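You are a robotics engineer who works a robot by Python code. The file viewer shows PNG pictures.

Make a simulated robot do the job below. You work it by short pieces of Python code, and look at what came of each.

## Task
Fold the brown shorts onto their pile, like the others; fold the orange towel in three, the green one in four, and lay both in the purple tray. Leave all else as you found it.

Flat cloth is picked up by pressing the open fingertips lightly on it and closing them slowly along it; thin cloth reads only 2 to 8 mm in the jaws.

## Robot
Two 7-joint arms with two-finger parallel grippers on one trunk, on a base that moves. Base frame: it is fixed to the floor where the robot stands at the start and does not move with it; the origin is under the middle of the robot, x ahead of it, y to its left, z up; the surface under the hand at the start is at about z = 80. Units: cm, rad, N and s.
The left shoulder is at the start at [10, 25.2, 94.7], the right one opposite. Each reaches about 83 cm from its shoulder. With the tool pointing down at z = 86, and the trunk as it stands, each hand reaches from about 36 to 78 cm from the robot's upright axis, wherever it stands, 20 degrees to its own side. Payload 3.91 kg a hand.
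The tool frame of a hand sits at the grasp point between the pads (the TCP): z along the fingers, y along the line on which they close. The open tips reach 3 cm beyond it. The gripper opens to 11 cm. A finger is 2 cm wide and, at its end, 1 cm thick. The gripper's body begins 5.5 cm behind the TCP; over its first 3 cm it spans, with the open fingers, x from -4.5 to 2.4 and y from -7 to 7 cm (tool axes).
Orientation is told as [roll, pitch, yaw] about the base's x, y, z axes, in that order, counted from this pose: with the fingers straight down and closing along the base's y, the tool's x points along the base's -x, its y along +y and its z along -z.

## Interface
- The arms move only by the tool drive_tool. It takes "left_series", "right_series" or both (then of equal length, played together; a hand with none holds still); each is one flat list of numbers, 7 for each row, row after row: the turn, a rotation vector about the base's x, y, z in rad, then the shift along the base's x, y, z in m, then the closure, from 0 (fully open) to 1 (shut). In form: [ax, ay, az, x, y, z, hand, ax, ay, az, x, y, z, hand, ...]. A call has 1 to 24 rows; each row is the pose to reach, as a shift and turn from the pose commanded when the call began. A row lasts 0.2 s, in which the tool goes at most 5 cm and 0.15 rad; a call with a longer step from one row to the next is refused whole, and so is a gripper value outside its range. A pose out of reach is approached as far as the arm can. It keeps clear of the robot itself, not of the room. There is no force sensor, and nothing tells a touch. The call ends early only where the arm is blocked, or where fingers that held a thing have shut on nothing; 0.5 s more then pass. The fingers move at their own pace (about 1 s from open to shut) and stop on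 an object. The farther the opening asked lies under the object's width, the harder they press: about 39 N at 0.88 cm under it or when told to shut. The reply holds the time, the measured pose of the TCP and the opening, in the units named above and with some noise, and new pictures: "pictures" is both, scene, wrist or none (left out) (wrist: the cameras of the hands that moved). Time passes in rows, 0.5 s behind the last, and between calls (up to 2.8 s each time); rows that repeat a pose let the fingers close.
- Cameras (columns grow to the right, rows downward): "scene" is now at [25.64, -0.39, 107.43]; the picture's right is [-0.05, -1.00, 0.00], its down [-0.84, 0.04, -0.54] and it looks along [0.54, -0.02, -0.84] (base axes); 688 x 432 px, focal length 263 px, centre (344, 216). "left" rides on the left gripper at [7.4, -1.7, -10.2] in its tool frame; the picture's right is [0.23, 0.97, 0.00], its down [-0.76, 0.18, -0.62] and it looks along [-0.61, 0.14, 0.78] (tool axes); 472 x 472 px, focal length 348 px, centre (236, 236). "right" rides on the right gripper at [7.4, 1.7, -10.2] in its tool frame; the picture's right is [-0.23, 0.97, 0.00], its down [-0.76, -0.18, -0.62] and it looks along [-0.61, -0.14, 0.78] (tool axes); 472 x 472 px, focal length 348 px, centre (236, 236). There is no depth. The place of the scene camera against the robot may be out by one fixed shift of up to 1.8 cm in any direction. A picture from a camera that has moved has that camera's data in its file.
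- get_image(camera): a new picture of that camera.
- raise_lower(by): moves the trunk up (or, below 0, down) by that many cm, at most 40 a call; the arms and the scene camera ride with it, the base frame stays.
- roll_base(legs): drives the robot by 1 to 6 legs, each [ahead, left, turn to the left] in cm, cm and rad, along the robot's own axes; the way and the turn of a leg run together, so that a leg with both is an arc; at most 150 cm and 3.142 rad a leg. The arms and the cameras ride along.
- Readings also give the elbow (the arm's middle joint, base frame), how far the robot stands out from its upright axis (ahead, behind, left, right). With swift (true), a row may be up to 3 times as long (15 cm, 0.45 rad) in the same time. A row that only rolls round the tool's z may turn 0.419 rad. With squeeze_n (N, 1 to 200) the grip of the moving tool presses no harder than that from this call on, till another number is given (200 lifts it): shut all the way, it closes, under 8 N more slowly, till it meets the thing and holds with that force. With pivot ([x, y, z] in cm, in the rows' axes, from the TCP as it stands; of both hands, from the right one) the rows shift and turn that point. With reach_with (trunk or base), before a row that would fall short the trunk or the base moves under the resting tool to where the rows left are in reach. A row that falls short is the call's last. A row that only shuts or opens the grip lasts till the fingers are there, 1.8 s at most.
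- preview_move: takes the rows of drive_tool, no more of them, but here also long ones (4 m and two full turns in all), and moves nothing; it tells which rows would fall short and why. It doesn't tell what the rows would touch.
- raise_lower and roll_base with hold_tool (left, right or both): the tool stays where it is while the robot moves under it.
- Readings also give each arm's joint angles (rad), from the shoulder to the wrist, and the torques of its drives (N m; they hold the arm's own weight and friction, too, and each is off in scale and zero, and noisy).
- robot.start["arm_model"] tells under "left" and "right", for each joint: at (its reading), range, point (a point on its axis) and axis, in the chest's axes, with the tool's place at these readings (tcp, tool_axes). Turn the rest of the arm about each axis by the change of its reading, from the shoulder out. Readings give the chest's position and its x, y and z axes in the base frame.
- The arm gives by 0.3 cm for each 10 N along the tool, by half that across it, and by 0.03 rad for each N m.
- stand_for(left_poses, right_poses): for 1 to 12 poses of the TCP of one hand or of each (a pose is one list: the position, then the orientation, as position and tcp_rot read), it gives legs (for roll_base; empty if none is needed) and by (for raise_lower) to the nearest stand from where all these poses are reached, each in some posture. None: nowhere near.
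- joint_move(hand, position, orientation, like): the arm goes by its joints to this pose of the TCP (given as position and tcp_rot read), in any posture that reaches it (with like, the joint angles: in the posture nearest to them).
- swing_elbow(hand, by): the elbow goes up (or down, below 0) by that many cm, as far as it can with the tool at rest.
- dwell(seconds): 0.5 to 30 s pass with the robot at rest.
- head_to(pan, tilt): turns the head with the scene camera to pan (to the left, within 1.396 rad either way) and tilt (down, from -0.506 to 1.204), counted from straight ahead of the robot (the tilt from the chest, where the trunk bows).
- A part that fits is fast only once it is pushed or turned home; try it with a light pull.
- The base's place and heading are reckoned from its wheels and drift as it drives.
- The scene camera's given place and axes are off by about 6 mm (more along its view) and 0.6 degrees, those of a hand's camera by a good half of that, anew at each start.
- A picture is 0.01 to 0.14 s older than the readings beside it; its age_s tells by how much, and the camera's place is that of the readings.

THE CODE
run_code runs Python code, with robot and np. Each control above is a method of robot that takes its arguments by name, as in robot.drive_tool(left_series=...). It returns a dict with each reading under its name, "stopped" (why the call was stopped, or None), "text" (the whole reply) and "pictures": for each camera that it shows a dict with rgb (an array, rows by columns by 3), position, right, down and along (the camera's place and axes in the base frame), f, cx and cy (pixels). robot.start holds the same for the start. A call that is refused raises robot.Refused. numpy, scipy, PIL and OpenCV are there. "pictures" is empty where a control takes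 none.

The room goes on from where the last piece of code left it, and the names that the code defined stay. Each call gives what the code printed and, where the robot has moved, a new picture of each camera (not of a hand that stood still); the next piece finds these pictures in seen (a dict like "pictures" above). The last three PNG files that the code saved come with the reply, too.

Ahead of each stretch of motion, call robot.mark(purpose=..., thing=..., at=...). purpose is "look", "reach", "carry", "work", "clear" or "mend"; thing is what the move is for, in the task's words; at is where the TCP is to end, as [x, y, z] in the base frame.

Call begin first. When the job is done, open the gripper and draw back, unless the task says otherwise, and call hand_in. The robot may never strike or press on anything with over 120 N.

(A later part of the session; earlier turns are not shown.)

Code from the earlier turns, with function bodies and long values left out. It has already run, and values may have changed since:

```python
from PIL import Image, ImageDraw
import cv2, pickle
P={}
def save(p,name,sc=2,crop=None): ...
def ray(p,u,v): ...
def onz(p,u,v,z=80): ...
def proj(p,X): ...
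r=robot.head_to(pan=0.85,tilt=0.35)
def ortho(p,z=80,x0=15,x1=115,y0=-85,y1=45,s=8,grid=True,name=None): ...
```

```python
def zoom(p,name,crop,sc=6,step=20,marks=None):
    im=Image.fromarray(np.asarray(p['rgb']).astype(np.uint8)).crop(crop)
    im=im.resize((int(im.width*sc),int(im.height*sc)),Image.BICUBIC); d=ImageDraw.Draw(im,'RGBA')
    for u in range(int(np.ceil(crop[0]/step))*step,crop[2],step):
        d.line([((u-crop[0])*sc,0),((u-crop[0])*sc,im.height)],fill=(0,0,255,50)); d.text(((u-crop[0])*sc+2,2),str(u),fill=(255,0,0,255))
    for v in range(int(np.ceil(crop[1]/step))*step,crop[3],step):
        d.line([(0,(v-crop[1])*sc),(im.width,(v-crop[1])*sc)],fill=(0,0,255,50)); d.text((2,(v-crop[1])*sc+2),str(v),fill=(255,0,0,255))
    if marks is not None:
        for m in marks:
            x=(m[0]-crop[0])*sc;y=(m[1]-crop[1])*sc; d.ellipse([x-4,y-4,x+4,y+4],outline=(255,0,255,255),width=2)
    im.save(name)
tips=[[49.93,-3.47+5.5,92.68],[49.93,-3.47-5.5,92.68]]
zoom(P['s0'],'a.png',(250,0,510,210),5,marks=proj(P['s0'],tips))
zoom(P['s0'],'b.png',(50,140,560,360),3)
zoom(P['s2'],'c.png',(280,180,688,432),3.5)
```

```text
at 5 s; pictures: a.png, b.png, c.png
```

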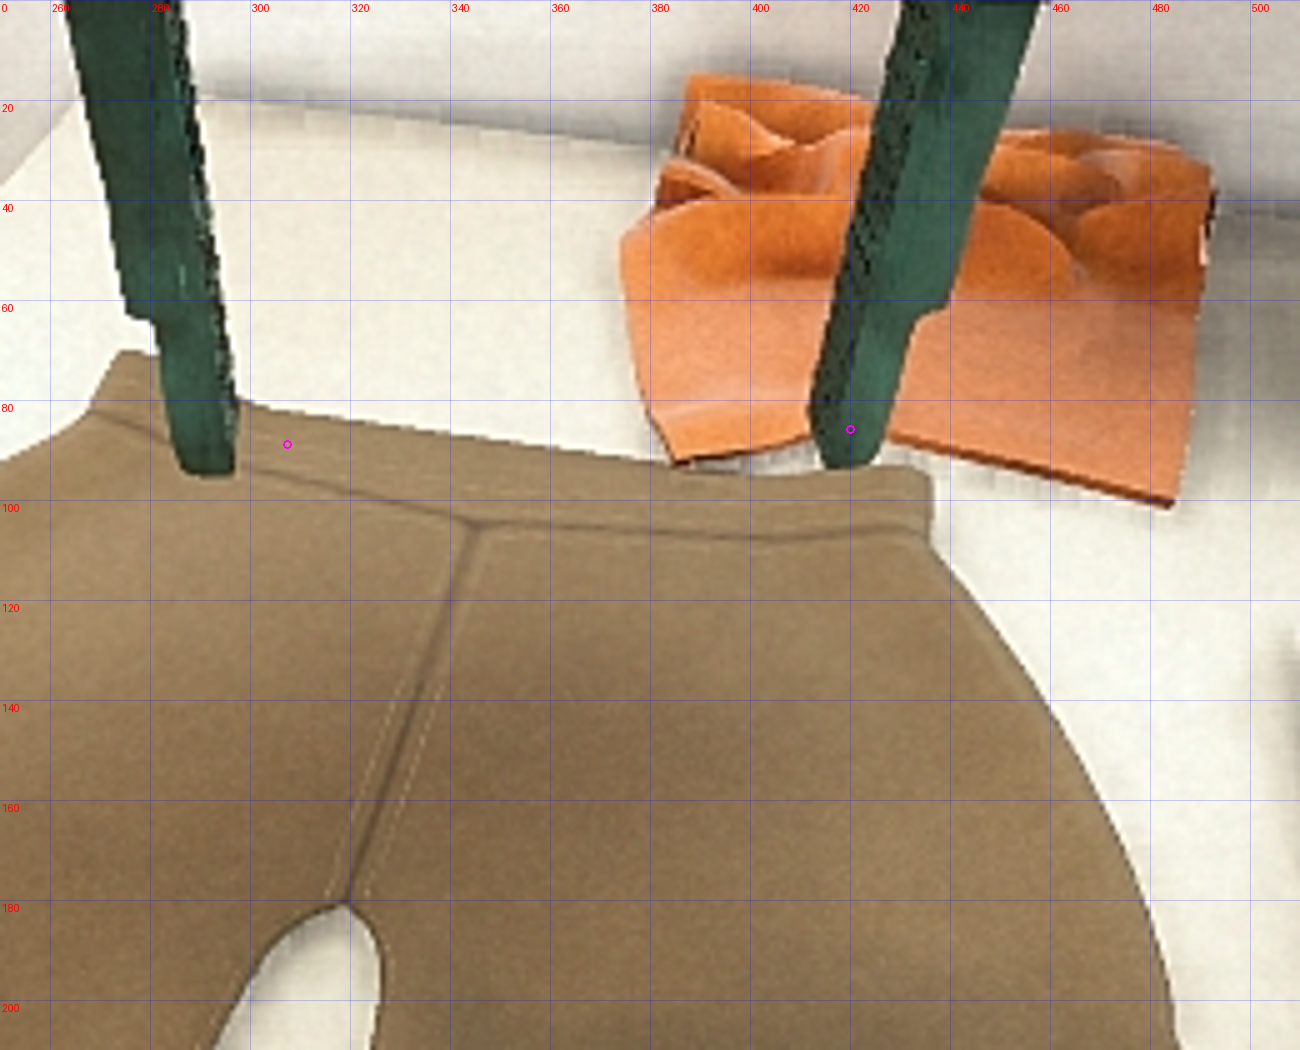

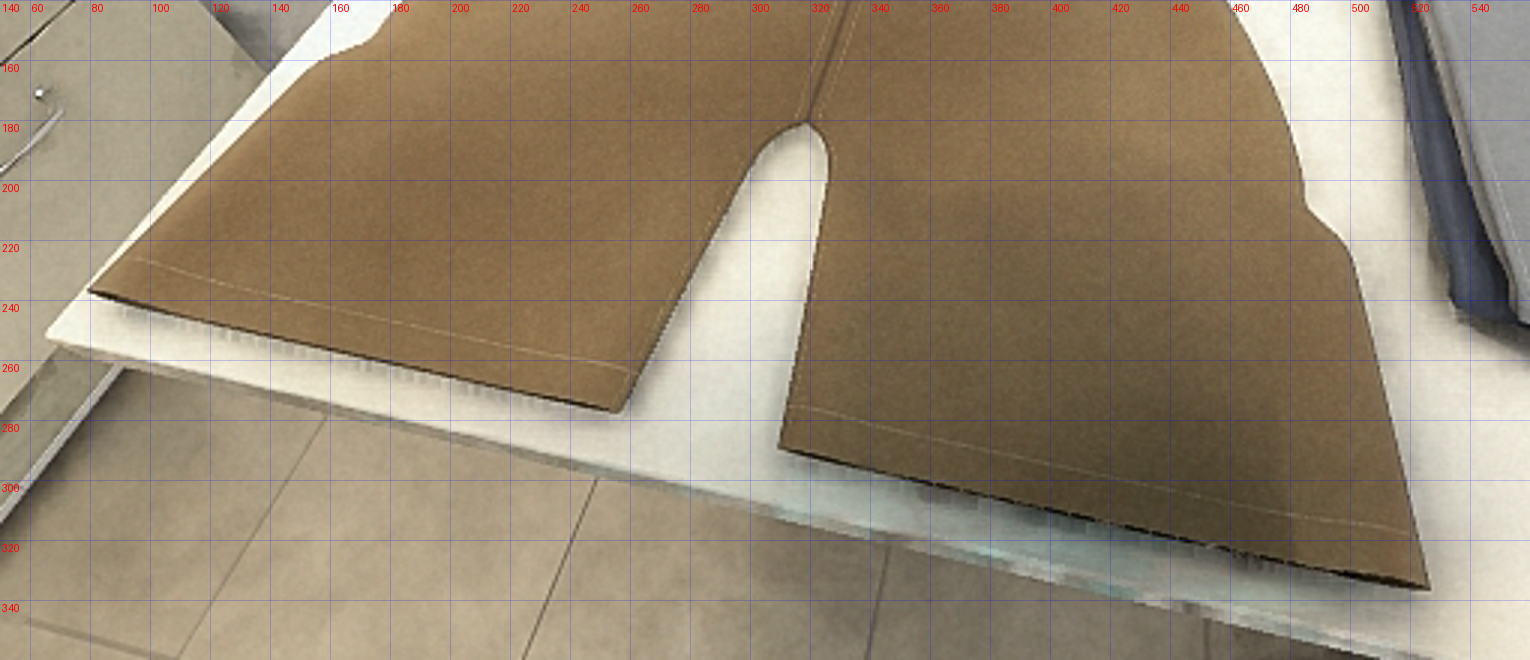

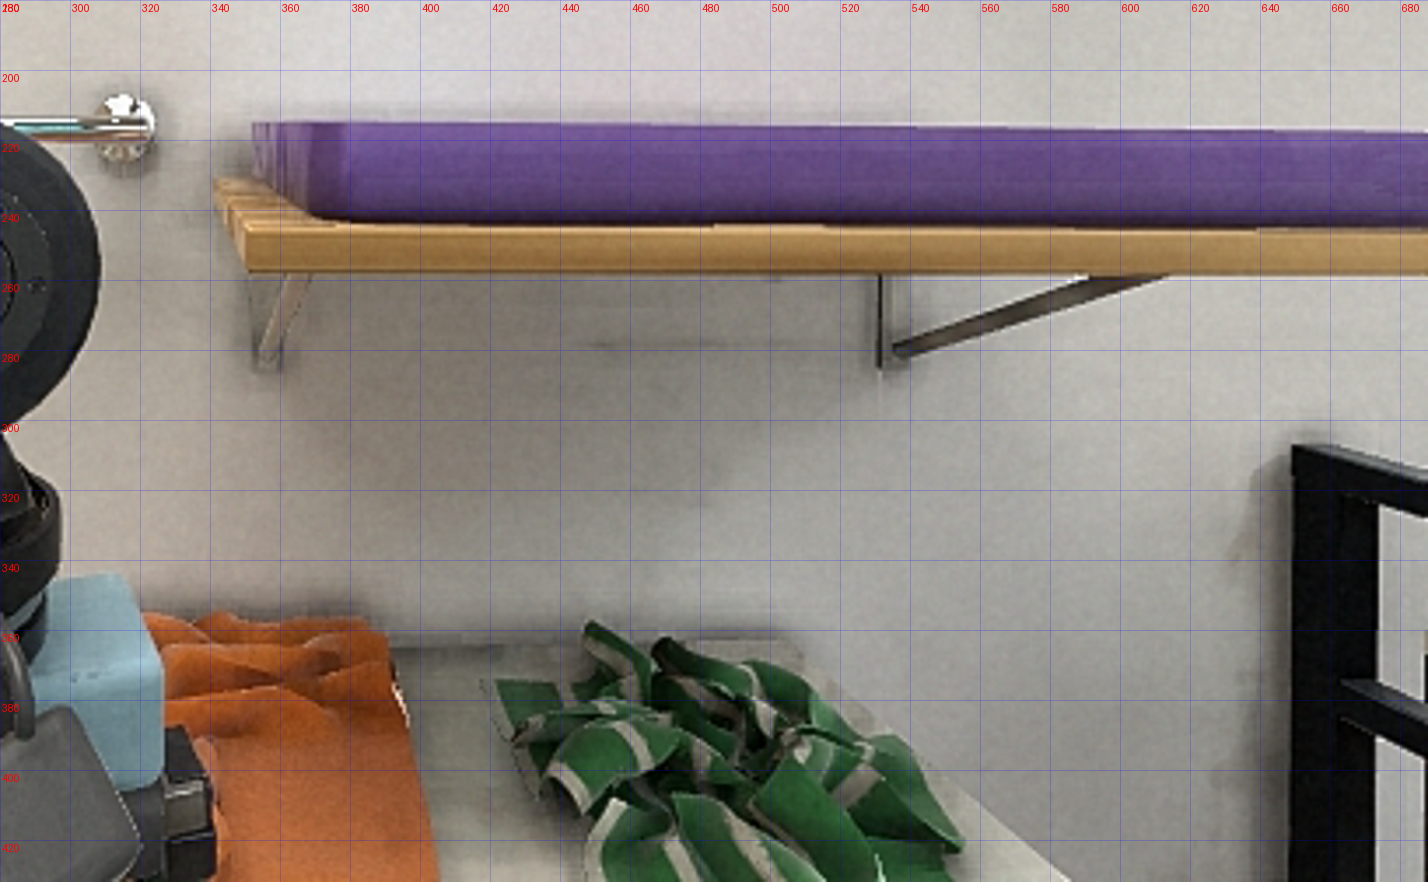

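```python
from scipy.optimize import least_squares
from scipy.spatial.transform import Rotation as Rot
obs={
'crotch':{'s0':(319,181),'s1':(90,403),'l0':(290,97)},
'seam':{'s0':(344.5,105),'s1':(96,285),'l0':(198,252)},
'or_c':{'s0':(484.5,100.5),'s1':(245.5,209),'r0':(386,272)},
'gr_c':{'s0':(671,148.5),'s1':(370.5,183.5),'r0':(182.3,234.5)},
'gy_wl':{'s0':(519,121),'s1':(276,212.5),'r0':(380,240)},
'gy_wr':{'s0':(622,132),'s1':(343,190),'r0':(258,237.5)},
'gy_nl':{'s0':(556,247),'s1':(348,293),'r0':(448,31)},
'hemR':{'s0':(526.5,336),'s1':(370.5,384)},
'hemL':{'s0':(79,237),'s3':(331.5,382.5)},
'tabFL':{'s0':(65,251),'s3':(316,384)},
'waistL':{'s0':(274,70),'s3':(559,336)},
'waistR':{'s0':(436,95),'s1':(201,225)},
'tipA':{'s0':(297,91)},'tipB':{'s0':(413,89)},
}
known={'tipA':tips[0],'tipB':tips[1]}
def adj(p,sh,c):
    R=np.stack([p['right'],p['down'],p['along']],1)
    q=dict(p); q['position']=np.array(p['position'])+sh+R@c[:3]
    R2=R@Rot.from_rotvec(c[3:6]).as_matrix(); q['right'],q['down'],q['along']=R2[:,0],R2[:,1],R2[:,2]
    return q
names=list(obs)
def cam(k,x):
    if k[0]=='s': return adj(P[k],x[:3],x[3:9])
    return adj(P[k],np.zeros(3),x[9:15] if k[0]=='l' else x[15:21])
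def res(x):
    r=list(x[:3]/1.0)+list(x[3:6]/[.35,.35,.6])+list(x[6:9]/.008)
    for o in (9,15): r+=list(x[o:o+3]/.3)+list(x[o+3:o+6]/.005)
    for i,n in enumerate(names):
        X=x[22+3*i:25+3*i]
        for k,uv in obs[n].items(): r+=list((proj(cam(k,x),X)-uv)/1.0)
        if n in known: r+=list((X-known[n])/.3)
        if n in('gr_c','tabFL'): r.append((X[2]-x[21])/.15)
        if n in('or_c','crotch','seam','hemR','hemL','waistL','waistR'): r.append((X[2]-x[21]-.4)/.3)
    return np.array(r)
x0=np.zeros(22+3*len(names));x0[21]=80
for i,n in enumerate(names):
    k=list(obs[n])[0]; x0[22+3*i:25+3*i]=known.get(n,onz(P[k],*obs[n][k]))
so=least_squares(res,x0); cal=so.x
np.set_printoptions(precision=3,suppress=True,linewidth=160)
print(so.cost,cal[:3],cal[3:9],cal[9:15],cal[15:21],cal[21])
for i,n in enumerate(names):
    X=cal[22+3*i:25+3*i]; print(n,X,[np.round(proj(cam(k,cal),X)-uv,1) for k,uv in obs[n].items()])
```

```text
16.632955546003306 [-0.452 -0.192  0.06 ] [ 0.484 -0.5   -0.012 -0.005  0.011 -0.007] [ 0.135  0.179 -0.287 -0.002  0.     0.001] [ 0.031  0.048  0.363  0.001 -0.001 -0.   ] 79.49045993840143
crotch [49.354  0.853 79.56 ] [array([0.7, 0.2]), array([-0.4, -0.7]), array([ 0.5, -0.2])]
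seam [65.703 -3.422 80.008] [array([0.4, 0.1]), array([-0.1,  1.2]), array([-0.5,  0.5])]
or_c [ 66.66  -28.2    79.839] [array([-0.2, -0.3]), array([ 0.2, -0.3]), array([ 0. , -0.2])]
gr_c [ 54.222 -53.926  79.459] [array([-0.1, -0.5]), array([ 0.7, -0.1]), array([ 0.2, -0.2])]
gy_wl [ 58.523 -29.898  81.917] [array([-0.1, -1.1]), array([0. , 0.5]), array([-0.3, -0.6])]
gy_wr [ 55.011 -44.255  81.899] [array([0.5, 1.4]), array([-1.3, -0.6]), array([0.1, 0.4])]
gy_nl [ 37.011 -25.118  82.095] [array([0.6, 0.1]), array([-0.2,  1. ]), array([0. , 0.4])]
hemR [ 28.677 -19.32   80.12 ] [array([-0.7, -0.5]), array([ 1.1, -0.1])]
hemL [41.505 28.943 80.044] [array([ 0.5, -0.3]), array([-0.9, -0.1])]
tabFL [40.054 30.4   79.452] [array([-0.4, -0.5]), array([0.1, 0.6])]
waistL [76.583  9.626 80.021] [array([0.2, 1.2]), array([ 0.4, -1. ])]
waistR [ 68.234 -19.841  79.923] [array([-0.2,  0.2]), array([ 0. , -0.3])]
tipA [49.867  2.193 92.614] [array([ 0.2, -0.1])]
tipB [49.837 -9.206 92.657] [array([-0.3, -0.1])]
at 5 s; pictures: none, as the robot has not moved
```

```python
def fix(p,kind='s'):
    if kind=='s': return adj(p,cal[:3],cal[3:9])
    return adj(p,np.zeros(3),cal[9:15] if kind=='l' else cal[15:21])
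C={k:fix(P[k],k[0]) for k in P}
ZT=79.6
FL=onz(C['s0'],65,251,ZT);FR=onz(C['s1'],538,270,ZT);BL=onz(C['s3'],560,275,ZT);BL2=onz(C['s0'],268,18,ZT);BR=onz(C['s2'],502,362.5,ZT)
print(FL,FR,BL,BL2,BR,onz(C['s0'],660,394,ZT))
TH=np.arctan2(-(FL-FR)[0],(FL-FR)[1]);print('heading',TH,np.linalg.norm(FL-FR))
def tri(lst):
    A=np.zeros((3,3));b=np.zeros(3)
    for p,uv in lst:
        d=ray(p,*uv);d/=np.linalg.norm(d);M=np.eye(3)-np.outer(d,d);A+=M;b+=M@p['position']
    return np.linalg.solve(A,b)
RT=Rot.from_euler('z',TH).as_matrix()
O=np.array([FL[0],FL[1],0])
# table frame: a = depth from front edge, b = to the left (0 at the left edge, negative on the table)
def T(X): return (np.asarray(X,float)-O)@RT
def B(t): return np.asarray(t,float)@RT.T+O
for n,X in dict(FR=FR,BL=BL,BL2=BL2,BR=BR,robot=[.45,0,0]).items(): print(n,T(X))
print('bracket L',T(tri([(C['s2'],(356,286)),(C['s1'],(154,80))])),'bracket R',T(tri([(C['s2'],(534,285)),(C['s1'],(351,63))])))
def onplane_a(p,u,v,a):
    o=T(p['position']);d=ray(p,u,v)@RT;return o+d*(a-o[0])/d[0]
for a in (63,65):
    print(a,'shelf back-left top',onplane_a(C['s2'],341,231,a),'brL',onplane_a(C['s2'],356,286,a),'brR',onplane_a(C['s2'],534,285,a))
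for a in (30,32,34,36):
    print(a,'shelf front-left top',onplane_a(C['s2'],350,244,a),'bottom',onplane_a(C['s2'],350,257,a),onplane_a(C['s2'],688,258.5,a))
for i,n in enumerate(names): print(n,T(cal[22+3*i:25+3*i]))
```

```text
[39.917 30.159 79.6  ] [ 18.638 -49.847  79.6  ] [100.934  13.922  79.6  ] [100.981  13.533  79.6  ] [ 81.253 -65.752  79.6  ] [ 23.45  -29.782  79.6  ]
heading -0.25995170304337734 82.787242221978
FR [  0.    -82.787  79.6  ]
BL [63.141 -0.007 79.6  ]
BL2 [63.286 -0.371 79.6  ]
BR [ 64.6   -82.064  79.6  ]
robot [-30.389 -39.29    0.   ]
bracket L [ 65.213 -42.872 100.113] bracket R [ 67.715 -93.513  99.517]
63 shelf back-left top [ 63.    -38.798 114.623] brL [ 63.    -42.683 100.737] brR [ 63.    -89.425 100.674]
65 shelf back-left top [ 65.    -38.877 114.499] brL [ 65.    -42.88  100.193] brR [ 65.    -91.036 100.128]
30 shelf front-left top [ 30.    -38.639 115.033] bottom [ 30.    -38.651 113.391] [ 30.    -84.408 113.126]
32 shelf front-left top [ 32.    -38.788 114.81 ] bottom [ 32.    -38.8   113.069] [ 32.    -87.325 112.788]
34 shelf front-left top [ 34.    -38.936 114.587] bottom [ 34.    -38.949 112.746] [ 34.    -90.242 112.449]
36 shelf front-left top [ 36.    -39.085 114.364] bottom [ 36.    -39.098 112.424] [ 36.    -93.159 112.111]
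crotch [ 16.653 -25.895  79.56 ]
seam [ 33.552 -25.824  80.008]
or_c [ 40.845 -49.524  79.839]
gr_c [ 35.438 -77.583  79.459]
gy_wl [ 33.417 -53.257  81.917]
gy_wr [ 33.714 -68.034  81.899]
gy_nl [ 11.4   -54.166  82.095]
hemR [  1.856 -50.705  80.12 ]
hemL [ 1.848 -0.766 80.044]
tabFL [ 0.07   0.269 79.452]
waistL [ 40.712 -10.418  80.021]
waistR [ 40.217 -41.041  79.923]
tipA [ 16.804 -24.469  92.614]
tipB [ 19.705 -35.492  92.657]
at 5 s; pictures: none, as the robot has not moved
```

```python
robot.mark(purpose='reach',thing='brown shorts',at=[49.9,-3.5,95.7])
r=robot.raise_lower(by=20,hold_tool='both')
print(r['text'])
r=robot.head_to(pan=-0.35,tilt=0.75)
print(r['text']); P['s4']=r['pictures']['scene']; C['s4']=fix(P['s4']); save(P['s4'],'a.png'); print(P['s4']['position'],P['s4']['along'])
```

```text
time: 8.3
left_position: [49.91, -3.49, 95.63]
left_tcp_rot: [0.007, 0.005, 0.003]
left_grip_width: 10.99
left_joint angles: [2.215, 0.079, -1.796, 1.426, 1.787, -1.401, 1.309]
left_joint torques: [20.28, 1.65, 8.13, -2.37, -0.04, -0.02, 0.09]
left_elbow: [39.29, 24.89, 119.4]
right_position: [35.75, -42.44, 104.7]
right_tcp_rot: [-0.005, -0.004, 0.003]
right_grip_width: 10.99
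right_joint angles: [0.534, 2.115, -0.08, 2.166, 2.028, -1.279, 0.483]
right_joint torques: [8.41, 13.14, 5.86, -2.54, 0.05, -0.16, 0.03]
right_elbow: [8.01, -53.81, 131.19]
trunk travel left (down, up): [-40.7, 10.8]
robot x, y, heading: [0.45, -0.02, 0.002]
stands out: [54.0, 29.0, 32.0, 62.0]
chest position: [4.47, 0.0, 114.95]
chest axes: [[0.8954, 0.0, -0.4452], [0.0, 1.0, 0.0], [0.4452, 0.0, 0.8954]]
head pan, tilt: [0.848, 0.349]
time: 10.1
left_position: [49.91, -3.47, 95.65]
left_tcp_rot: [0.007, 0.004, 0.003]
left_grip_width: 10.99
left_joint angles: [2.215, 0.079, -1.796, 1.426, 1.787, -1.401, 1.311]
left_joint torques: [19.7, 1.39, 8.13, -2.16, -0.04, 0.1, 0.04]
left_elbow: [39.32, 24.89, 119.51]
right_position: [35.77, -42.44, 104.79]
right_tcp_rot: [-0.005, -0.004, 0.002]
right_grip_width: 10.99
right_joint angles: [0.536, 2.115, -0.08, 2.166, 2.03, -1.279, 0.482]
right_joint torques: [7.96, 12.53, 5.95, -2.35, 0.0, -0.14, 0.04]
right_elbow: [7.98, -53.82, 131.3]
trunk travel left (down, up): [-40.7, 10.8]
robot x, y, heading: [0.45, -0.02, 0.002]
stands out: [54.0, 29.0, 32.0, 62.0]
chest position: [4.47, 0.01, 114.95]
chest axes: [[0.8954, 0.0, -0.4452], [0.0, 1.0, 0.0], [0.4452, 0.0, 0.8954]]
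head pan, tilt: [-0.351, 0.752]
[ 20.67  -3.45 130.33] [ 0.686 -0.251 -0.683]
at 10 s; pictures: scene, a.png
```

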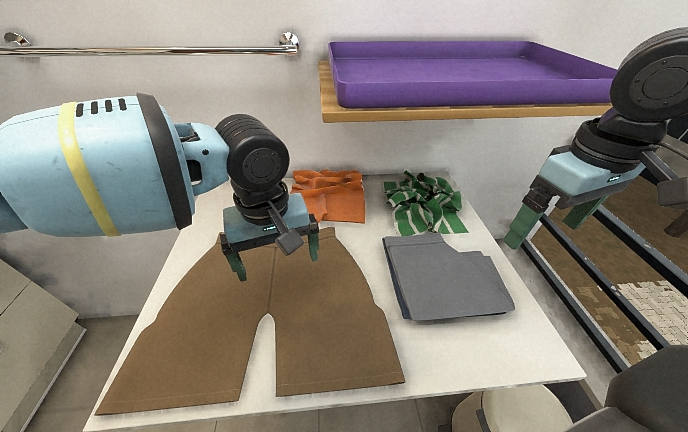

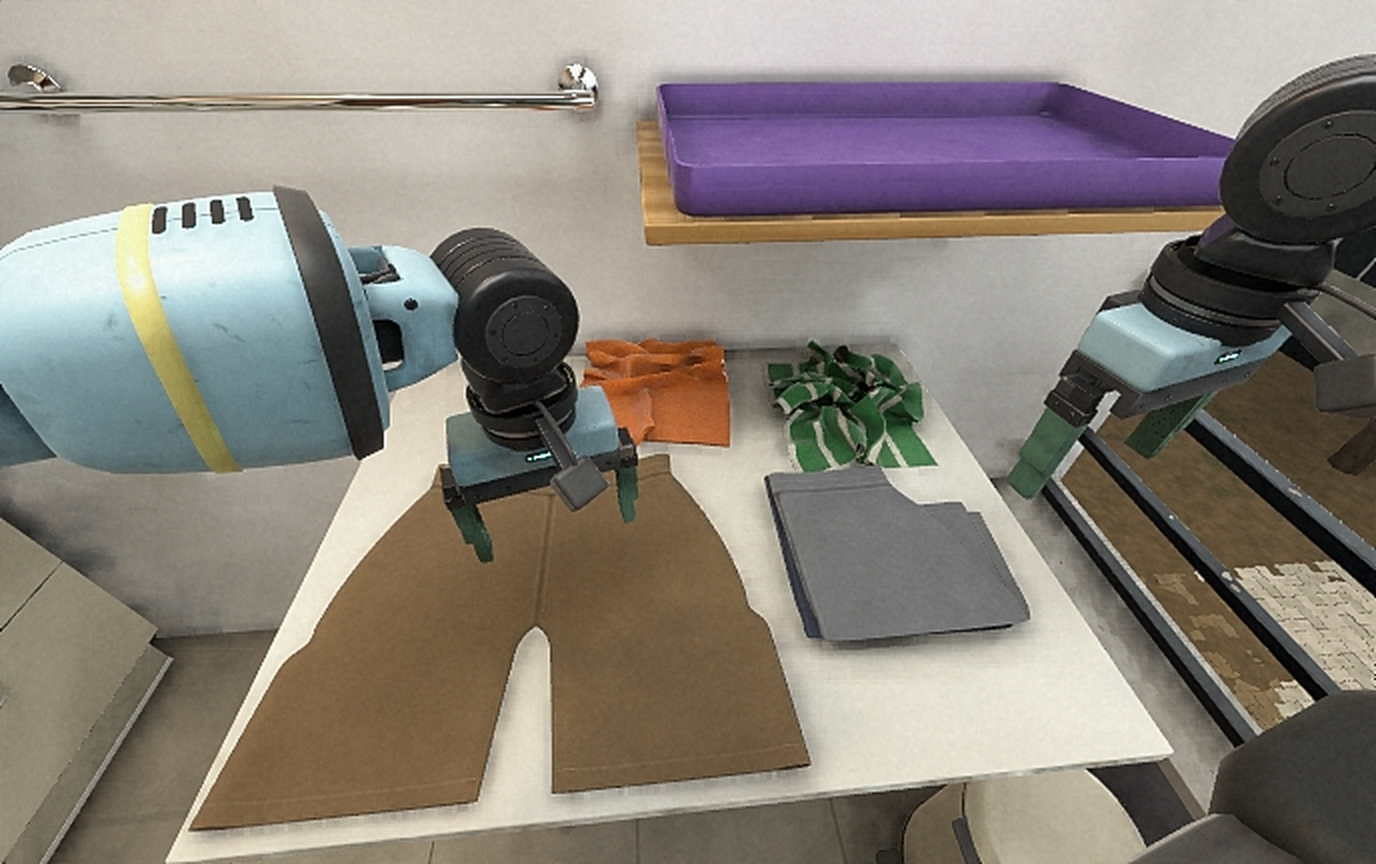

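```python
o4={'crotch':(269,313.5),'or_c':(365,223),'gr_c':(468,232.5),'gy_wl':(385,237),'gy_wr':(440,232.5),'gy_nl':(411,319.5),'hemR':(405,383),'hemL':(95,415),'tabFL':(83,431),'waistR':(333.5,227.5)}
for n in o4: obs[n]['s4']=o4[n]
obs['tabFR']={'s1':(538,270),'s4':(586.5,377)}
obs['shFL']={'s2':(350,257),'s4':(323.5,122.5)}
obs['shBL']={'s2':(341,231),'s4':(319,61)}
obs['hemRi']={'s0':(309.5,289),'s4':(276.5,396.5)}
obs['hemLi']={'s0':(257,277),'s4':(239,400.5)}
names=list(obs)
x0=np.zeros(22+3*len(names));x0[:len(cal)]=cal
for i,n in enumerate(names):
    if 22+3*i>=len(cal): x0[22+3*i:25+3*i]=tri([(C[k],uv) for k,uv in obs[n].items()])
so=least_squares(res,x0,loss='soft_l1'); cal=so.x
print(so.cost,cal[:3],cal[3:9],cal[9:15],cal[15:21],cal[21])
for i,n in enumerate(names):
    X=cal[22+3*i:25+3*i]; print(n,X,T(X),[np.round(proj(cam(k,cal),X)-uv,1) for k,uv in obs[n].items()])
C={k:fix(P[k],k[0]) for k in P}
def tortho(p,z=79.8,a0=-5,a1=68,b0=-90,b1=8,s=13,name=None,step=5,marks=None):
    H=int((a1-a0)*s);W=int((b1-b0)*s)
    AA,BB=np.meshgrid(a1-(np.arange(H)+.5)/s,b1-(np.arange(W)+.5)/s,indexing='ij')
    Q=B(np.stack([AA,BB,np.full_like(AA,z)],-1))
    uv=proj(p,Q); uv[((Q-p['position'])@p['along'])<=0]=-10
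    im=Image.fromarray(cv2.remap(np.asarray(p['rgb']).astype(np.uint8),(uv[...,0]-.5).astype(np.float32),(uv[...,1]-.5).astype(np.float32),cv2.INTER_CUBIC)); d=ImageDraw.Draw(im,'RGBA')
    for x in range(int(np.ceil(a0/step))*step,int(a1)+1,step):
        d.line([(0,(a1-x)*s),(W,(a1-x)*s)],fill=(0,0,255,70 if x%10==0 else 30)); d.text((2,(a1-x)*s),str(x),fill=(255,0,0,255))
    for y in range(int(np.ceil(b0/step))*step,int(b1)+1,step):
        d.line([((b1-y)*s,0),((b1-y)*s,H)],fill=(0,0,255,70 if y%10==0 else 30)); d.text(((b1-y)*s+2,2),str(y),fill=(255,0,0,255))
    if marks is not None:
        for m in marks:
            x=(b1-m[1])*s;y=(a1-m[0])*s; d.ellipse([x-4,y-4,x+4,y+4],outline=(255,0,255,255),width=2)
    if name: im.save(name)
    return im
tortho(C['s4'],name='a.png'); tortho(C['s0'],name='b.png'); tortho(C['r0'],z=82,a0=5,a1=45,b0=-85,b1=-45,s=22,name='c.png')
```

```text
22.263819392493822 [ 0.078 -0.491 -0.399] [ 0.42  -0.431 -0.524 -0.003  0.01  -0.008] [ 0.109  0.011 -0.467 -0.     0.     0.001] [ 0.918 -0.06   0.65   0.002  0.003 -0.   ] 80.46092449981127
crotch [48.893  0.586 80.328] [ 16.276 -26.272  80.328] [array([0.7, 0.5]), array([-0.5, -1. ]), array([ 0.4, -0.3]), array([-0.3, -0.3])]
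seam [64.6  -3.56 80.93] [ 32.521 -26.241  80.93 ] [array([0.5, 0.4]), array([-0.3,  0.9]), array([-0.4,  0.4])]
or_c [ 65.641 -27.566  80.74 ] [ 39.697 -49.173  80.74 ] [array([-0. , -0.1]), array([ 0.2, -0.5]), array([ 0.1, -0.2]), array([-0.2,  0. ])]
gr_c [ 53.597 -52.398  80.411] [ 34.44  -76.267  80.411] [array([-0.2, -0.4]), array([ 0.6, -0.1]), array([ 0.4, -0.2]), array([ 1.3, -0.4])]
gy_wl [ 57.784 -29.237  82.729] [ 32.533 -52.807  82.729] [array([ 0.1, -1. ]), array([0.1, 0.2]), array([-0.2, -0.6]), array([-0.7, -0.1])]
gy_wr [ 54.399 -43.129  82.685] [ 32.833 -67.103  82.685] [array([0.2, 1.6]), array([-1.3, -0.6]), array([0.1, 0.3]), array([0.1, 0.2])]
gy_nl [ 36.99  -24.621  82.818] [ 11.252 -53.691  82.818] [array([ 0.2, -0.2]), array([-0.5,  0.6]), array([0.1, 0.3]), array([1.2, 0.9])]
hemR [ 28.812 -18.855  81.123] [  1.866 -50.221  81.123] [array([-0.7, -0.2]), array([0.8, 0.3]), array([ 0.6, -0.8])]
hemL [41.105 27.539 81.064] [ 1.821 -2.227 81.064] [array([ 0.7, -0.3]), array([-0.7,  0. ]), array([-0.3,  0. ])]
tabFL [39.731 29.001 80.434] [ 0.118 -1.167 80.434] [array([-0.3, -0.3]), array([0.1, 0.6]), array([-0.1, -0.1])]
waistL [74.986  9.033 81.001] [ 39.321 -11.402  81.001] [array([0.4, 1.6]), array([ 0.1, -1. ])]
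waistR [ 66.823 -19.299  80.978] [ 38.714 -40.88   80.978] [array([-0.3,  0.7]), array([-0.3, -0.1]), array([ 0.8, -0.8])]
tipA [49.939  1.991 92.686] [ 16.926 -24.645  92.686] [array([-0.,  0.])]
tipB [49.895 -9.35  92.753] [ 19.799 -35.616  92.753] [array([-0.3,  0. ])]
tabFR [ 19.078 -48.662  80.353] [  0.121 -81.529  80.353] [array([0.2, 0.3]), array([-0. , -0.5])]
shFL [ 59.734 -15.332 112.805] [ 30.844 -38.869 112.805] [array([0.7, 0.1]), array([-1. , -0.1])]
shBL [ 90.444 -23.628 114.25 ] [ 62.655 -38.992 114.25 ] [array([0.6, 0.1]), array([-0.6, -0.1])]
hemRi [34.388  1.581 80.084] [  2.002 -29.038  80.084] [array([0.2, 0.1]), array([-0.3, -0. ])]
hemLi [35.669  7.082 80.795] [  1.827 -23.393  80.795] [array([-0. ,  0.1]), array([ 0. , -0.1])]
at 10 s; pictures: a.png, b.png, c.png
```

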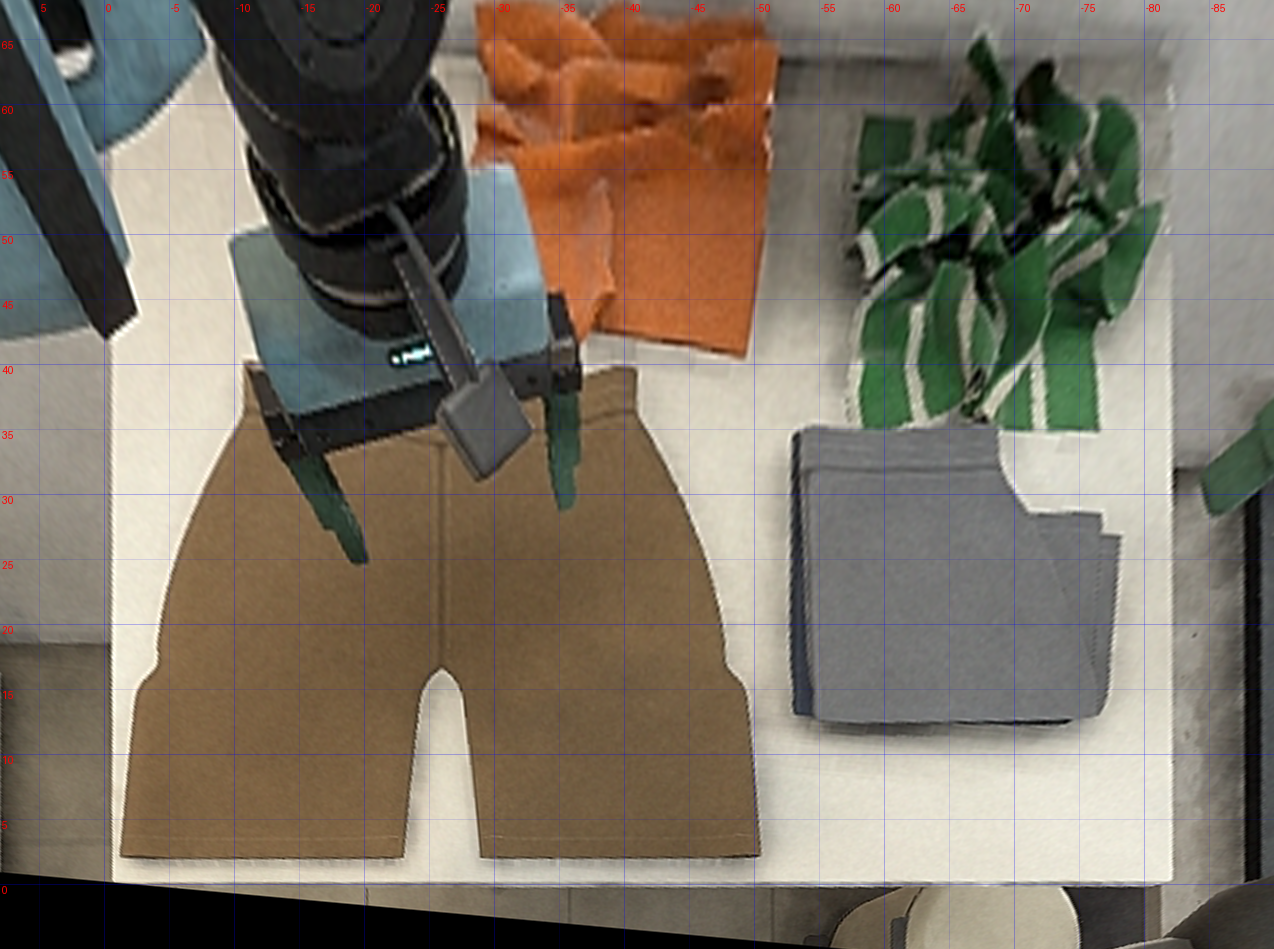

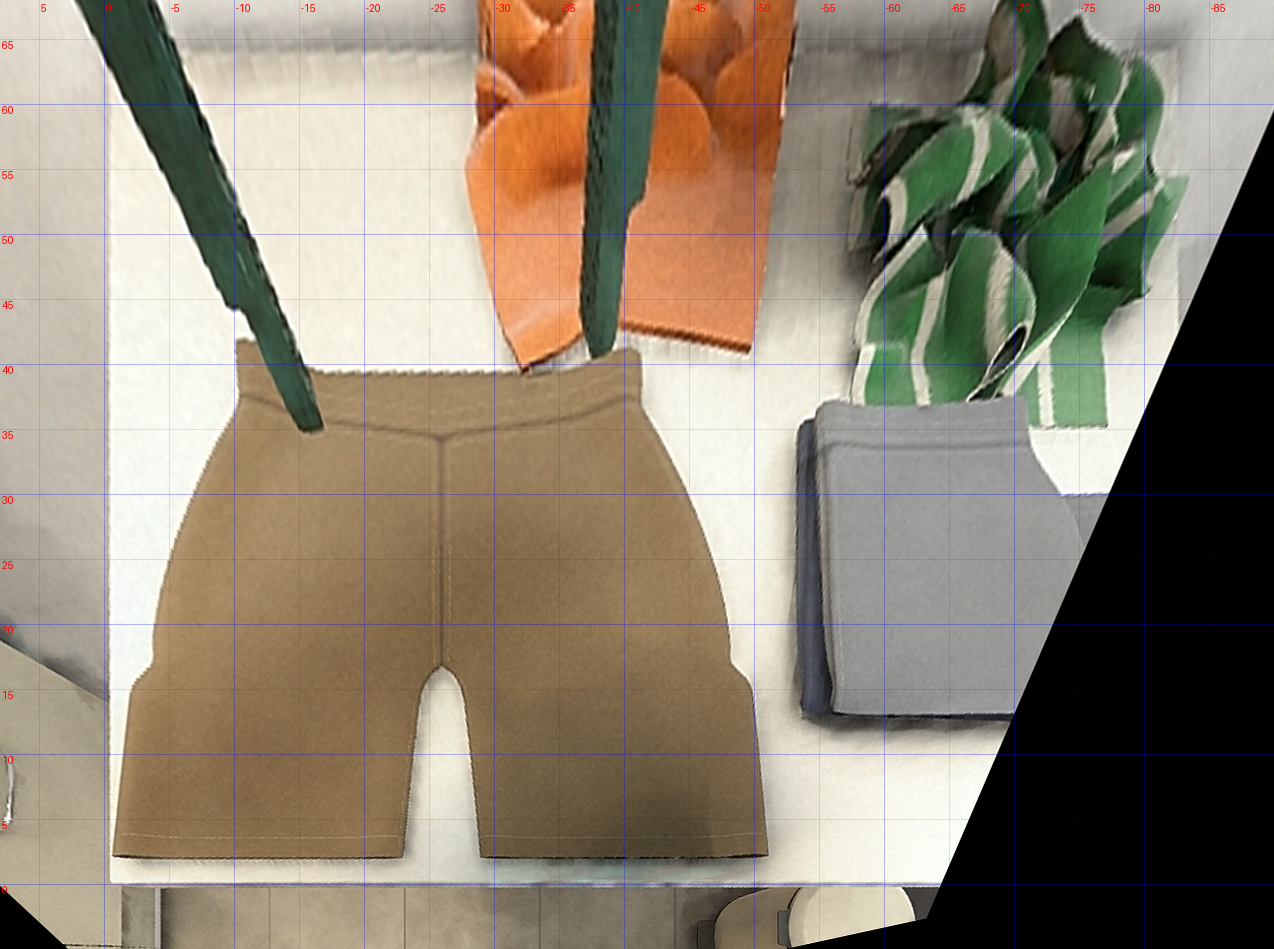

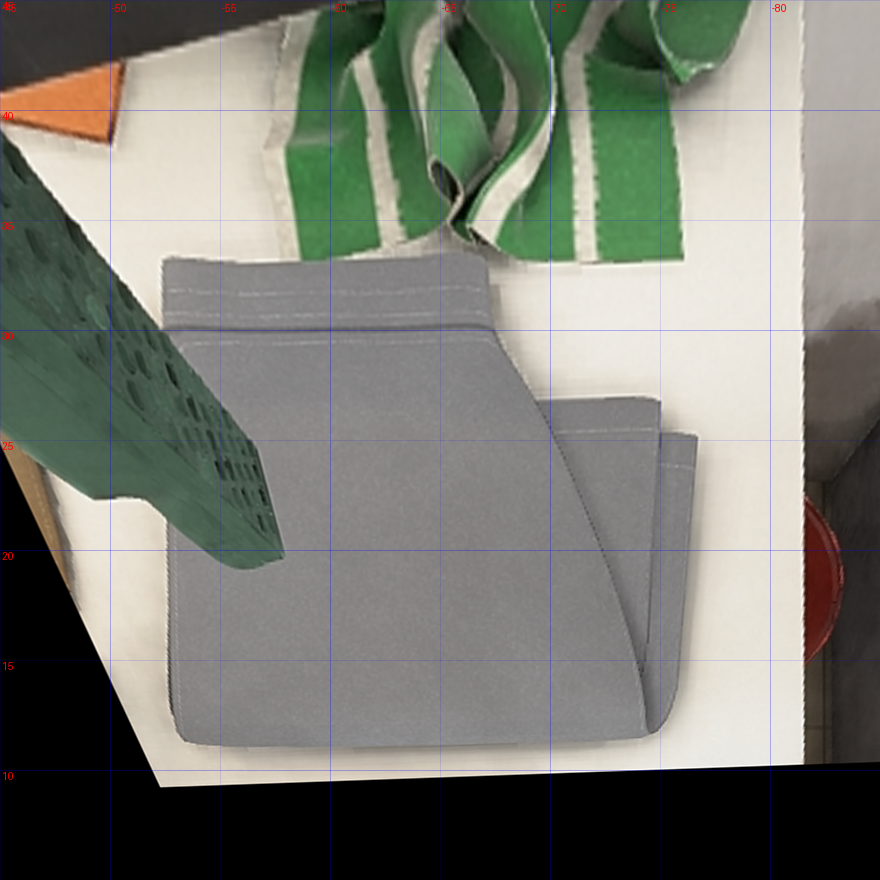

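```python
from scipy.spatial.transform import Slerp
from scipy.interpolate import PchipInterpolator
# refit with the plain loss and the told table height as a soft prior
def res2(x): return np.r_[res(x),(x[21]-80)/.4]
so=least_squares(res2,cal); cal=so.x; print(so.cost,cal[:9],cal[9:15],cal[15:21],cal[21])
C={k:fix(P[k],k[0]) for k in P}
for i,n in enumerate(names): print(n,T(cal[22+3*i:25+3*i]))
R0=np.diag([-1.,1,-1])
def Rrpy(e): return Rot.from_euler('xyz',e).as_matrix()@R0
def rpy(R): return Rot.from_matrix(R@R0).as_euler('xyz')
def rx(a): return Rot.from_euler('x',a,degrees=True).as_matrix()
def ry(a): return Rot.from_euler('y',a,degrees=True).as_matrix()
def rz(a): return Rot.from_euler('z',a,degrees=True).as_matrix()
def ori(yaw=0,tilt=0,roll=0,fwd=0):
    # table axes: tilt about the closing line, yaw, then roll about a (fingers to the left), fwd about b (fingers ahead)
    return RT@ry(-fwd)@rx(roll)@rz(yaw)@ry(-tilt)@R0
last=r
CMD={}
def sync(r,hands=('left','right')):
    for h in hands:
        g=CMD[h][2] if h in CMD else 0.
        CMD[h]=[np.array(r[h+'_position']),Rrpy(r[h+'_tcp_rot']),g]
sync(r)
def tip(a,b,z,R,g):
    # pose whose fingertips (3 cm past the TCP) are at table point a,b,z
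    return [B([a,b,z])-3*R[:,2],R,g]
def W(cm): return float(np.clip(1-cm/11,0,1))
def rows_of(h,poses):
    p0,Rr,_=CMD[h];out=[]
    for p,R,g in poses:
        out+=list(Rot.from_matrix(R@Rr.T).as_rotvec())+list((np.asarray(p)-p0)/100)+[float(g)]
    return [float(v) for v in out]
def virt(pose,stand):
    # the pose as it would be for the robot now, were it at stand=(a,b,heading against the table)
    x,y,hd=last['robot x, y, heading']
    Rs=RT@rz(np.degrees(stand[2])); ps=B([stand[0],stand[1],0]); Rn=rz(np.degrees(hd))
    return [Rn@Rs.T@(pose[0]-ps)+[x,y,0],Rn@Rs.T@pose[1],pose[2]]
def foldarc(a,b0,b1,z0,z1,h,n,tilt,roll,g=1,yaw=0):
    out=[]
    for s in np.linspace(0,1,n):
        out.append(tip(a,b0+(b1-b0)*(1-np.cos(np.pi*s))/2,z0+(z1-z0)*s+h*np.sin(np.pi*s),ori(yaw,tilt,roll*s),g))
    return out
for st in [(-30.4,-39.3,.26),(-33,-42,.35)]:
  for roll in (0,35):
    L=foldarc(5.5,-3.5,-48,80,81.5,17,7,0,roll);Rr=foldarc(35,-13,-39,80,81.5,11,7,28,roll)
    L=[virt(p,st) for p in L];Rr=[virt(p,st) for p in Rr]
    try:
        q=robot.preview_move(left_series=rows_of('left',L),right_series=rows_of('right',Rr)); print(st,roll,q['text'])
    except robot.Refused as e: print('refused',e)
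```

```text
28.60080315843941 [-0.027 -0.534 -0.376  0.412 -0.435 -0.468 -0.003  0.011 -0.008] [ 0.085 -0.056 -0.393  0.    -0.     0.001] [ 0.583 -0.017  0.504  0.002  0.004  0.   ] 80.28824027896033
crotch [ 16.256 -26.322  80.262]
seam [ 32.559 -26.278  80.809]
or_c [ 39.839 -49.281  80.599]
gr_c [ 34.611 -76.558  80.223]
gy_wl [ 32.643 -52.941  82.587]
gy_wr [ 32.985 -67.335  82.548]
gy_nl [ 11.228 -53.811  82.714]
hemR [  1.839 -50.352  80.968]
hemL [ 1.788 -2.177 80.932]
tabFL [ 0.082 -1.094 80.277]
waistL [ 39.474 -11.374  80.876]
waistR [ 38.807 -40.953  80.84 ]
tipA [ 16.904 -24.68   92.633]
tipB [ 19.738 -35.653  92.729]
tabFR [  0.057 -81.579  80.372]
shFL [ 30.682 -38.937 112.835]
shBL [ 62.377 -39.051 114.267]
hemRi [  1.988 -29.067  79.864]
hemLi [  1.738 -23.488  80.855]
(-30.4, -39.3, 0.26) 0 right hand would fall short: row 1, 2, 3, 4, 5, 6, 7 (row 1: joint 1, 2 at its end (1 is at the shoulder); short by 29.4 cm and 0.244 rad; the last pose is in reach with the trunk moved by -5.0 cm; with reach_with the robot looks for a place from which the rows are in reach)
(-30.4, -39.3, 0.26) 35 left hand would fall short: row 6, 7 (row 6: the arm would meet the robot's body; short by 9.3 cm and 0.087 rad; no clear posture reaches the last pose from here; it does with the base -14.1 cm ahead and -14.1 to the left; with reach_with the robot looks for a place from which the rows are in reach)
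right hand would fall short: row 1, 2, 3, 4, 5 (row 1: joint 1, 2 at its end (1 is at the shoulder); short by 29.4 cm and 0.244 rad; another posture of the arm reaches the last pose; with reach_with the robot looks for a place from which the rows are in reach)
(-33, -42, 0.35) 0 left hand would fall short: row 7 (row 7: the arm would meet the robot's body; short by 1.0 cm and 0.0 rad; no clear posture reaches the last pose from here; it does with the base -7.1 cm ahead and -7.1 to the left; it does with the tool turned by [-0.244, 0.087, 0.0] rad about the base axes; with reach_with the robot looks for a place from which the rows are in reach)
right hand would fall short: row 1, 2, 3, 4, 5, 6, 7 (row 1: joint 1, 2 at its end (1 is at the shoulder); short by 28.0 cm and 0.262 rad; another posture of the arm reaches the last pose; with reach_with the robot looks for a place from which the rows are in reach)
(-33, -42, 0.35) 35 left hand would fall short: row 6, 7 (row 6: the arm would meet the robot's body; short by 10.4 cm and 0.105 rad; no clear posture reaches the last pose from here; it does with the base 0.0 cm ahead and -20.0 to the left; with reach_with the robot looks for a place from which the rows are in reach)
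right hand would fall short: row 1, 2, 3, 4, 5 (row 1: joint 1, 2 at its end (1 is at the shoulder); short by 28.0 cm and 0.262 rad; another posture of the arm reaches the last pose; with reach_with the robot looks for a place from which the rows are in reach)
at 10 s; pictures: scene
```

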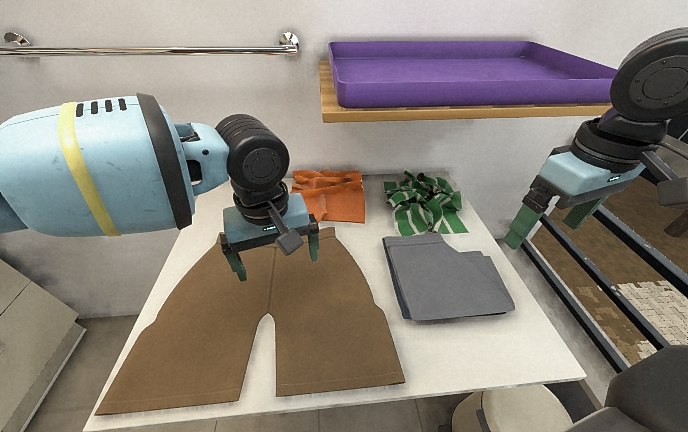

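```python
AM=robot.start['arm_model']
def rod(a,t):
    K=np.array([[0,-a[2],a[1]],[a[2],0,-a[0]],[-a[1],a[0],0]]);return np.eye(3)+np.sin(t)*K+(1-np.cos(t))*K@K
for h in AM:
    m=AM[h]; m['ax']=[np.array(a)/np.linalg.norm(a) for a in m['axis']]; m['pt']=np.array(m['point']); m['lo'],m['hi']=np.array(m['range']).T
def fkc(h,q):
    m=AM[h];R=np.eye(3);t=np.zeros(3);pts=[];axs=[]
    for i in range(7):
        pts.append(R@m['pt'][i]+t);axs.append(R@m['ax'][i])
        Ri=rod(m['ax'][i],q[i]-m['at'][i]);t=t+R@(m['pt'][i]-Ri@m['pt'][i]);R=R@Ri
    return R@np.array(m['tcp'])+t,R@np.array(m['tool_axes']).T,np.array(pts),np.array(axs)
def chest(r): return np.array(r['chest position']),np.array(r['chest axes']).T
def fk(h,q,ch):
    p,R,pts,axs=fkc(h,q);return ch[1]@p+ch[0],ch[1]@R,pts@ch[1].T+ch[0],axs@ch[1].T
def ik(h,pose,q0,ch,it=60,qref=None,wn=0.0):
    m=AM[h];q=np.array(q0,float)
    for k in range(it):
        p,R,pts,axs=fk(h,q,ch)
        e=np.r_[pose[0]-p,20*Rot.from_matrix(pose[1]@R.T).as_rotvec()]
        if np.linalg.norm(e)<.02 and (qref is None or k>25): break
        J=np.r_[np.cross(axs,p-pts).T,20*axs.T]
        free=np.ones(7,bool)
        for _ in range(2):
            Jf=J*free; Ji=Jf.T@np.linalg.inv(Jf@Jf.T+1.0*np.eye(6)); dq=Ji@e
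            if qref is not None and k<25: dq+=(np.eye(7)-Ji@Jf)@(wn*(np.array(qref)-q)*free)
            bad=((q<=m['lo']+.031)&(dq<0))|((q>=m['hi']-.031)&(dq>0))
            if not bad.any(): break
            free&=~bad
        dq*=min(1,.3/max(1e-9,np.abs(dq).max()));q=np.clip(q+dq,m['lo']+.03,m['hi']-.03)
    p,R,pts,axs=fk(h,q,ch)
    return q,np.linalg.norm(np.r_[pose[0]-p,20*Rot.from_matrix(pose[1]@R.T).as_rotvec()]),pts
ch=chest(last)
for h in ('left','right'):
    p,R,pts,_=fk(h,last[h+'_joint angles'],ch);print(p,rpy(R),pts)
def chest_at(stand,r=None):
    r=r or last;x,y,hd=r['robot x, y, heading'];c,Rc=chest(r);Rn=rz(np.degrees(hd));Rs=RT@rz(np.degrees(stand[2]))
    return B([stand[0],stand[1],0])+Rs@Rn.T@(c-[x,y,0]),Rs@Rn.T@Rc
QN={'left':[1.3,.6,-1.0,1.3,1.0,-1.0,0.5],'right':[1.3,.6,1.0,1.3,-1.0,-1.0,-0.5]}
rng=np.random.default_rng(0)
for h,pose in (('right',tip(35,-13,80,ori(0,28),0)),('right',tip(35,-39,81,ori(0,28,35),0)),('left',tip(5.5,-3.5,80,ori(),0)),('left',tip(5.5,-48,81,ori(0,0,30),0))):
    print(h,T(pose[0]));c2=chest_at((-34,-36,.2))
    for k in range(14):
        q,e,pts=ik(h,pose,rng.uniform(AM[h]['lo'],AM[h]['hi']),c2,120)
        if e<.2: print('  ',q,T(pts[3]),T(pts[5]))
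    print('  err',e)
```

```text
[49.885 -3.474 95.661] [0.008 0.004 0.004] [[  6.261  18.21  114.06 ]
 [  6.261  25.21  114.06 ]
 [ 16.047  26.    115.873]
 [ 39.229  24.925 119.469]
 [ 44.613  16.232 118.362]
 [ 49.971  -3.612 114.659]
 [ 49.95   -3.577 109.157]]
[ 35.758 -42.383 104.812] [-0.004 -0.006  0.003] [[  6.261 -18.19  114.06 ]
 [  6.261 -25.19  114.06 ]
 [  5.871 -33.737 119.216]
 [  7.979 -53.783 131.258]
 [ 17.906 -51.608 129.761]
 [ 35.645 -42.306 123.813]
 [ 35.676 -42.33  118.316]]
right [ 33.592 -13.     82.649]
  err 11.464053042657714
right [ 33.592 -40.519  83.17 ]
   [ 1.429  0.654 -1.147  1.454  1.026 -0.783  1.093] [  3.56  -72.562  99.148] [ 24.664 -50.15   96.917]
   [ 1.005  0.081 -0.09   1.453  0.501 -1.319  0.475] [ -3.543 -58.027  87.197] [ 24.674 -50.15   96.91 ]
   [ 2.19   0.515 -2.406  1.454  1.03  -0.136  1.911] [  8.879 -67.978 116.549] [ 24.661 -50.15   96.911]
   [ 1.754  0.697 -1.663  1.453 -1.987  0.536 -1.841] [  6.194 -73.04  106.25 ] [ 24.669 -50.151  96.908]
   [ 1.002 -0.027  0.04   1.453 -2.74   1.37  -2.774] [ -4.2   -54.888  87.081] [ 24.669 -50.147  96.909]
   [ 2.226  0.476 -2.484  1.454  0.811 -0.092  2.188] [  9.043 -66.922 117.573] [ 24.671 -50.146  96.911]
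  err 4.072544393568043
left [ 5.5 -3.5 83. ]
   [-1.122  2.283  1.21   1.942  1.423 -1.23   0.913] [-14.476  17.473 112.687] [  5.497  -3.497 102.001]
   [-0.694  2.536  0.606  1.942  1.688 -0.797  0.921] [-10.332  12.386 123.218] [  5.495  -3.492 101.999]
   [-0.694  2.536  0.606  1.942  1.688 -0.797  0.92 ] [-10.331  12.386 123.214] [  5.501  -3.493 102.   ]
   [ 2.393  0.663 -2.449  1.942  1.635 -0.873  0.93 ] [-11.059  13.682 121.583] [  5.501  -3.496 101.999]
   [-0.695  2.536  0.607  1.942 -1.454  0.797 -2.221] [-10.325  12.385 123.202] [  5.509  -3.505 101.999]
   [ 2.413  0.644 -2.479  1.942 -1.489  0.847 -2.214] [-10.81   13.256 122.155] [  5.496  -3.501 102.003]
  err 0.016832380703339273
left [  5.5   -49.5    83.598]
  err 7.50706351464812
at 10 s; pictures: none, as the robot has not moved
```

```python
robot.mark(purpose='look',thing='floor beside the table',at=[35.8,-42.4,104.8])
r=robot.head_to(pan=-1.2,tilt=0.95);last=r
P['s5']=r['pictures']['scene']; C['s5']=fix(P['s5']); save(P['s5'],'a.png')
print(onplane_a(C['s2'],649,307,63),[T(onz(C['s1'],645,138,z)) for z in (92,96,100)])
print('bin',[T(onz(C['s4'],u,v,z)) for z in (30,45) for u,v in ((482,400),(530,386))],[T(onz(C['s0'],u,v,z)) for z in (30,45) for u,v in ((553,385),(475,400))])
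print('cabinet',T(onz(C['s3'],360,325,0)),T(onz(C['s3'],190,388,0)),T(onz(C['s4'],86,329,0)))
```

```text
[  63.    -121.558   94.349] [array([   3.439, -121.31 ,   92.   ]), array([   1.572, -104.536,   96.   ]), array([ -0.295, -87.763, 100.   ])]
bin [array([  6.814, -85.888,  30.   ]), array([   9.132, -103.797,   30.   ]), array([  4.317, -78.8  ,  45.   ]), array([  6.289, -94.038,  45.   ])] [array([  5.588, -86.366,  30.   ]), array([ -1.797, -66.987,  30.   ]), array([  3.42 , -76.273,  45.   ]), array([ -2.538, -60.636,  45.   ])]
cabinet [57.179 80.01  -0.   ] [-31.022  80.393   0.   ] [57.383 81.035  0.   ]
at 12 s; pictures: scene, a.png
```

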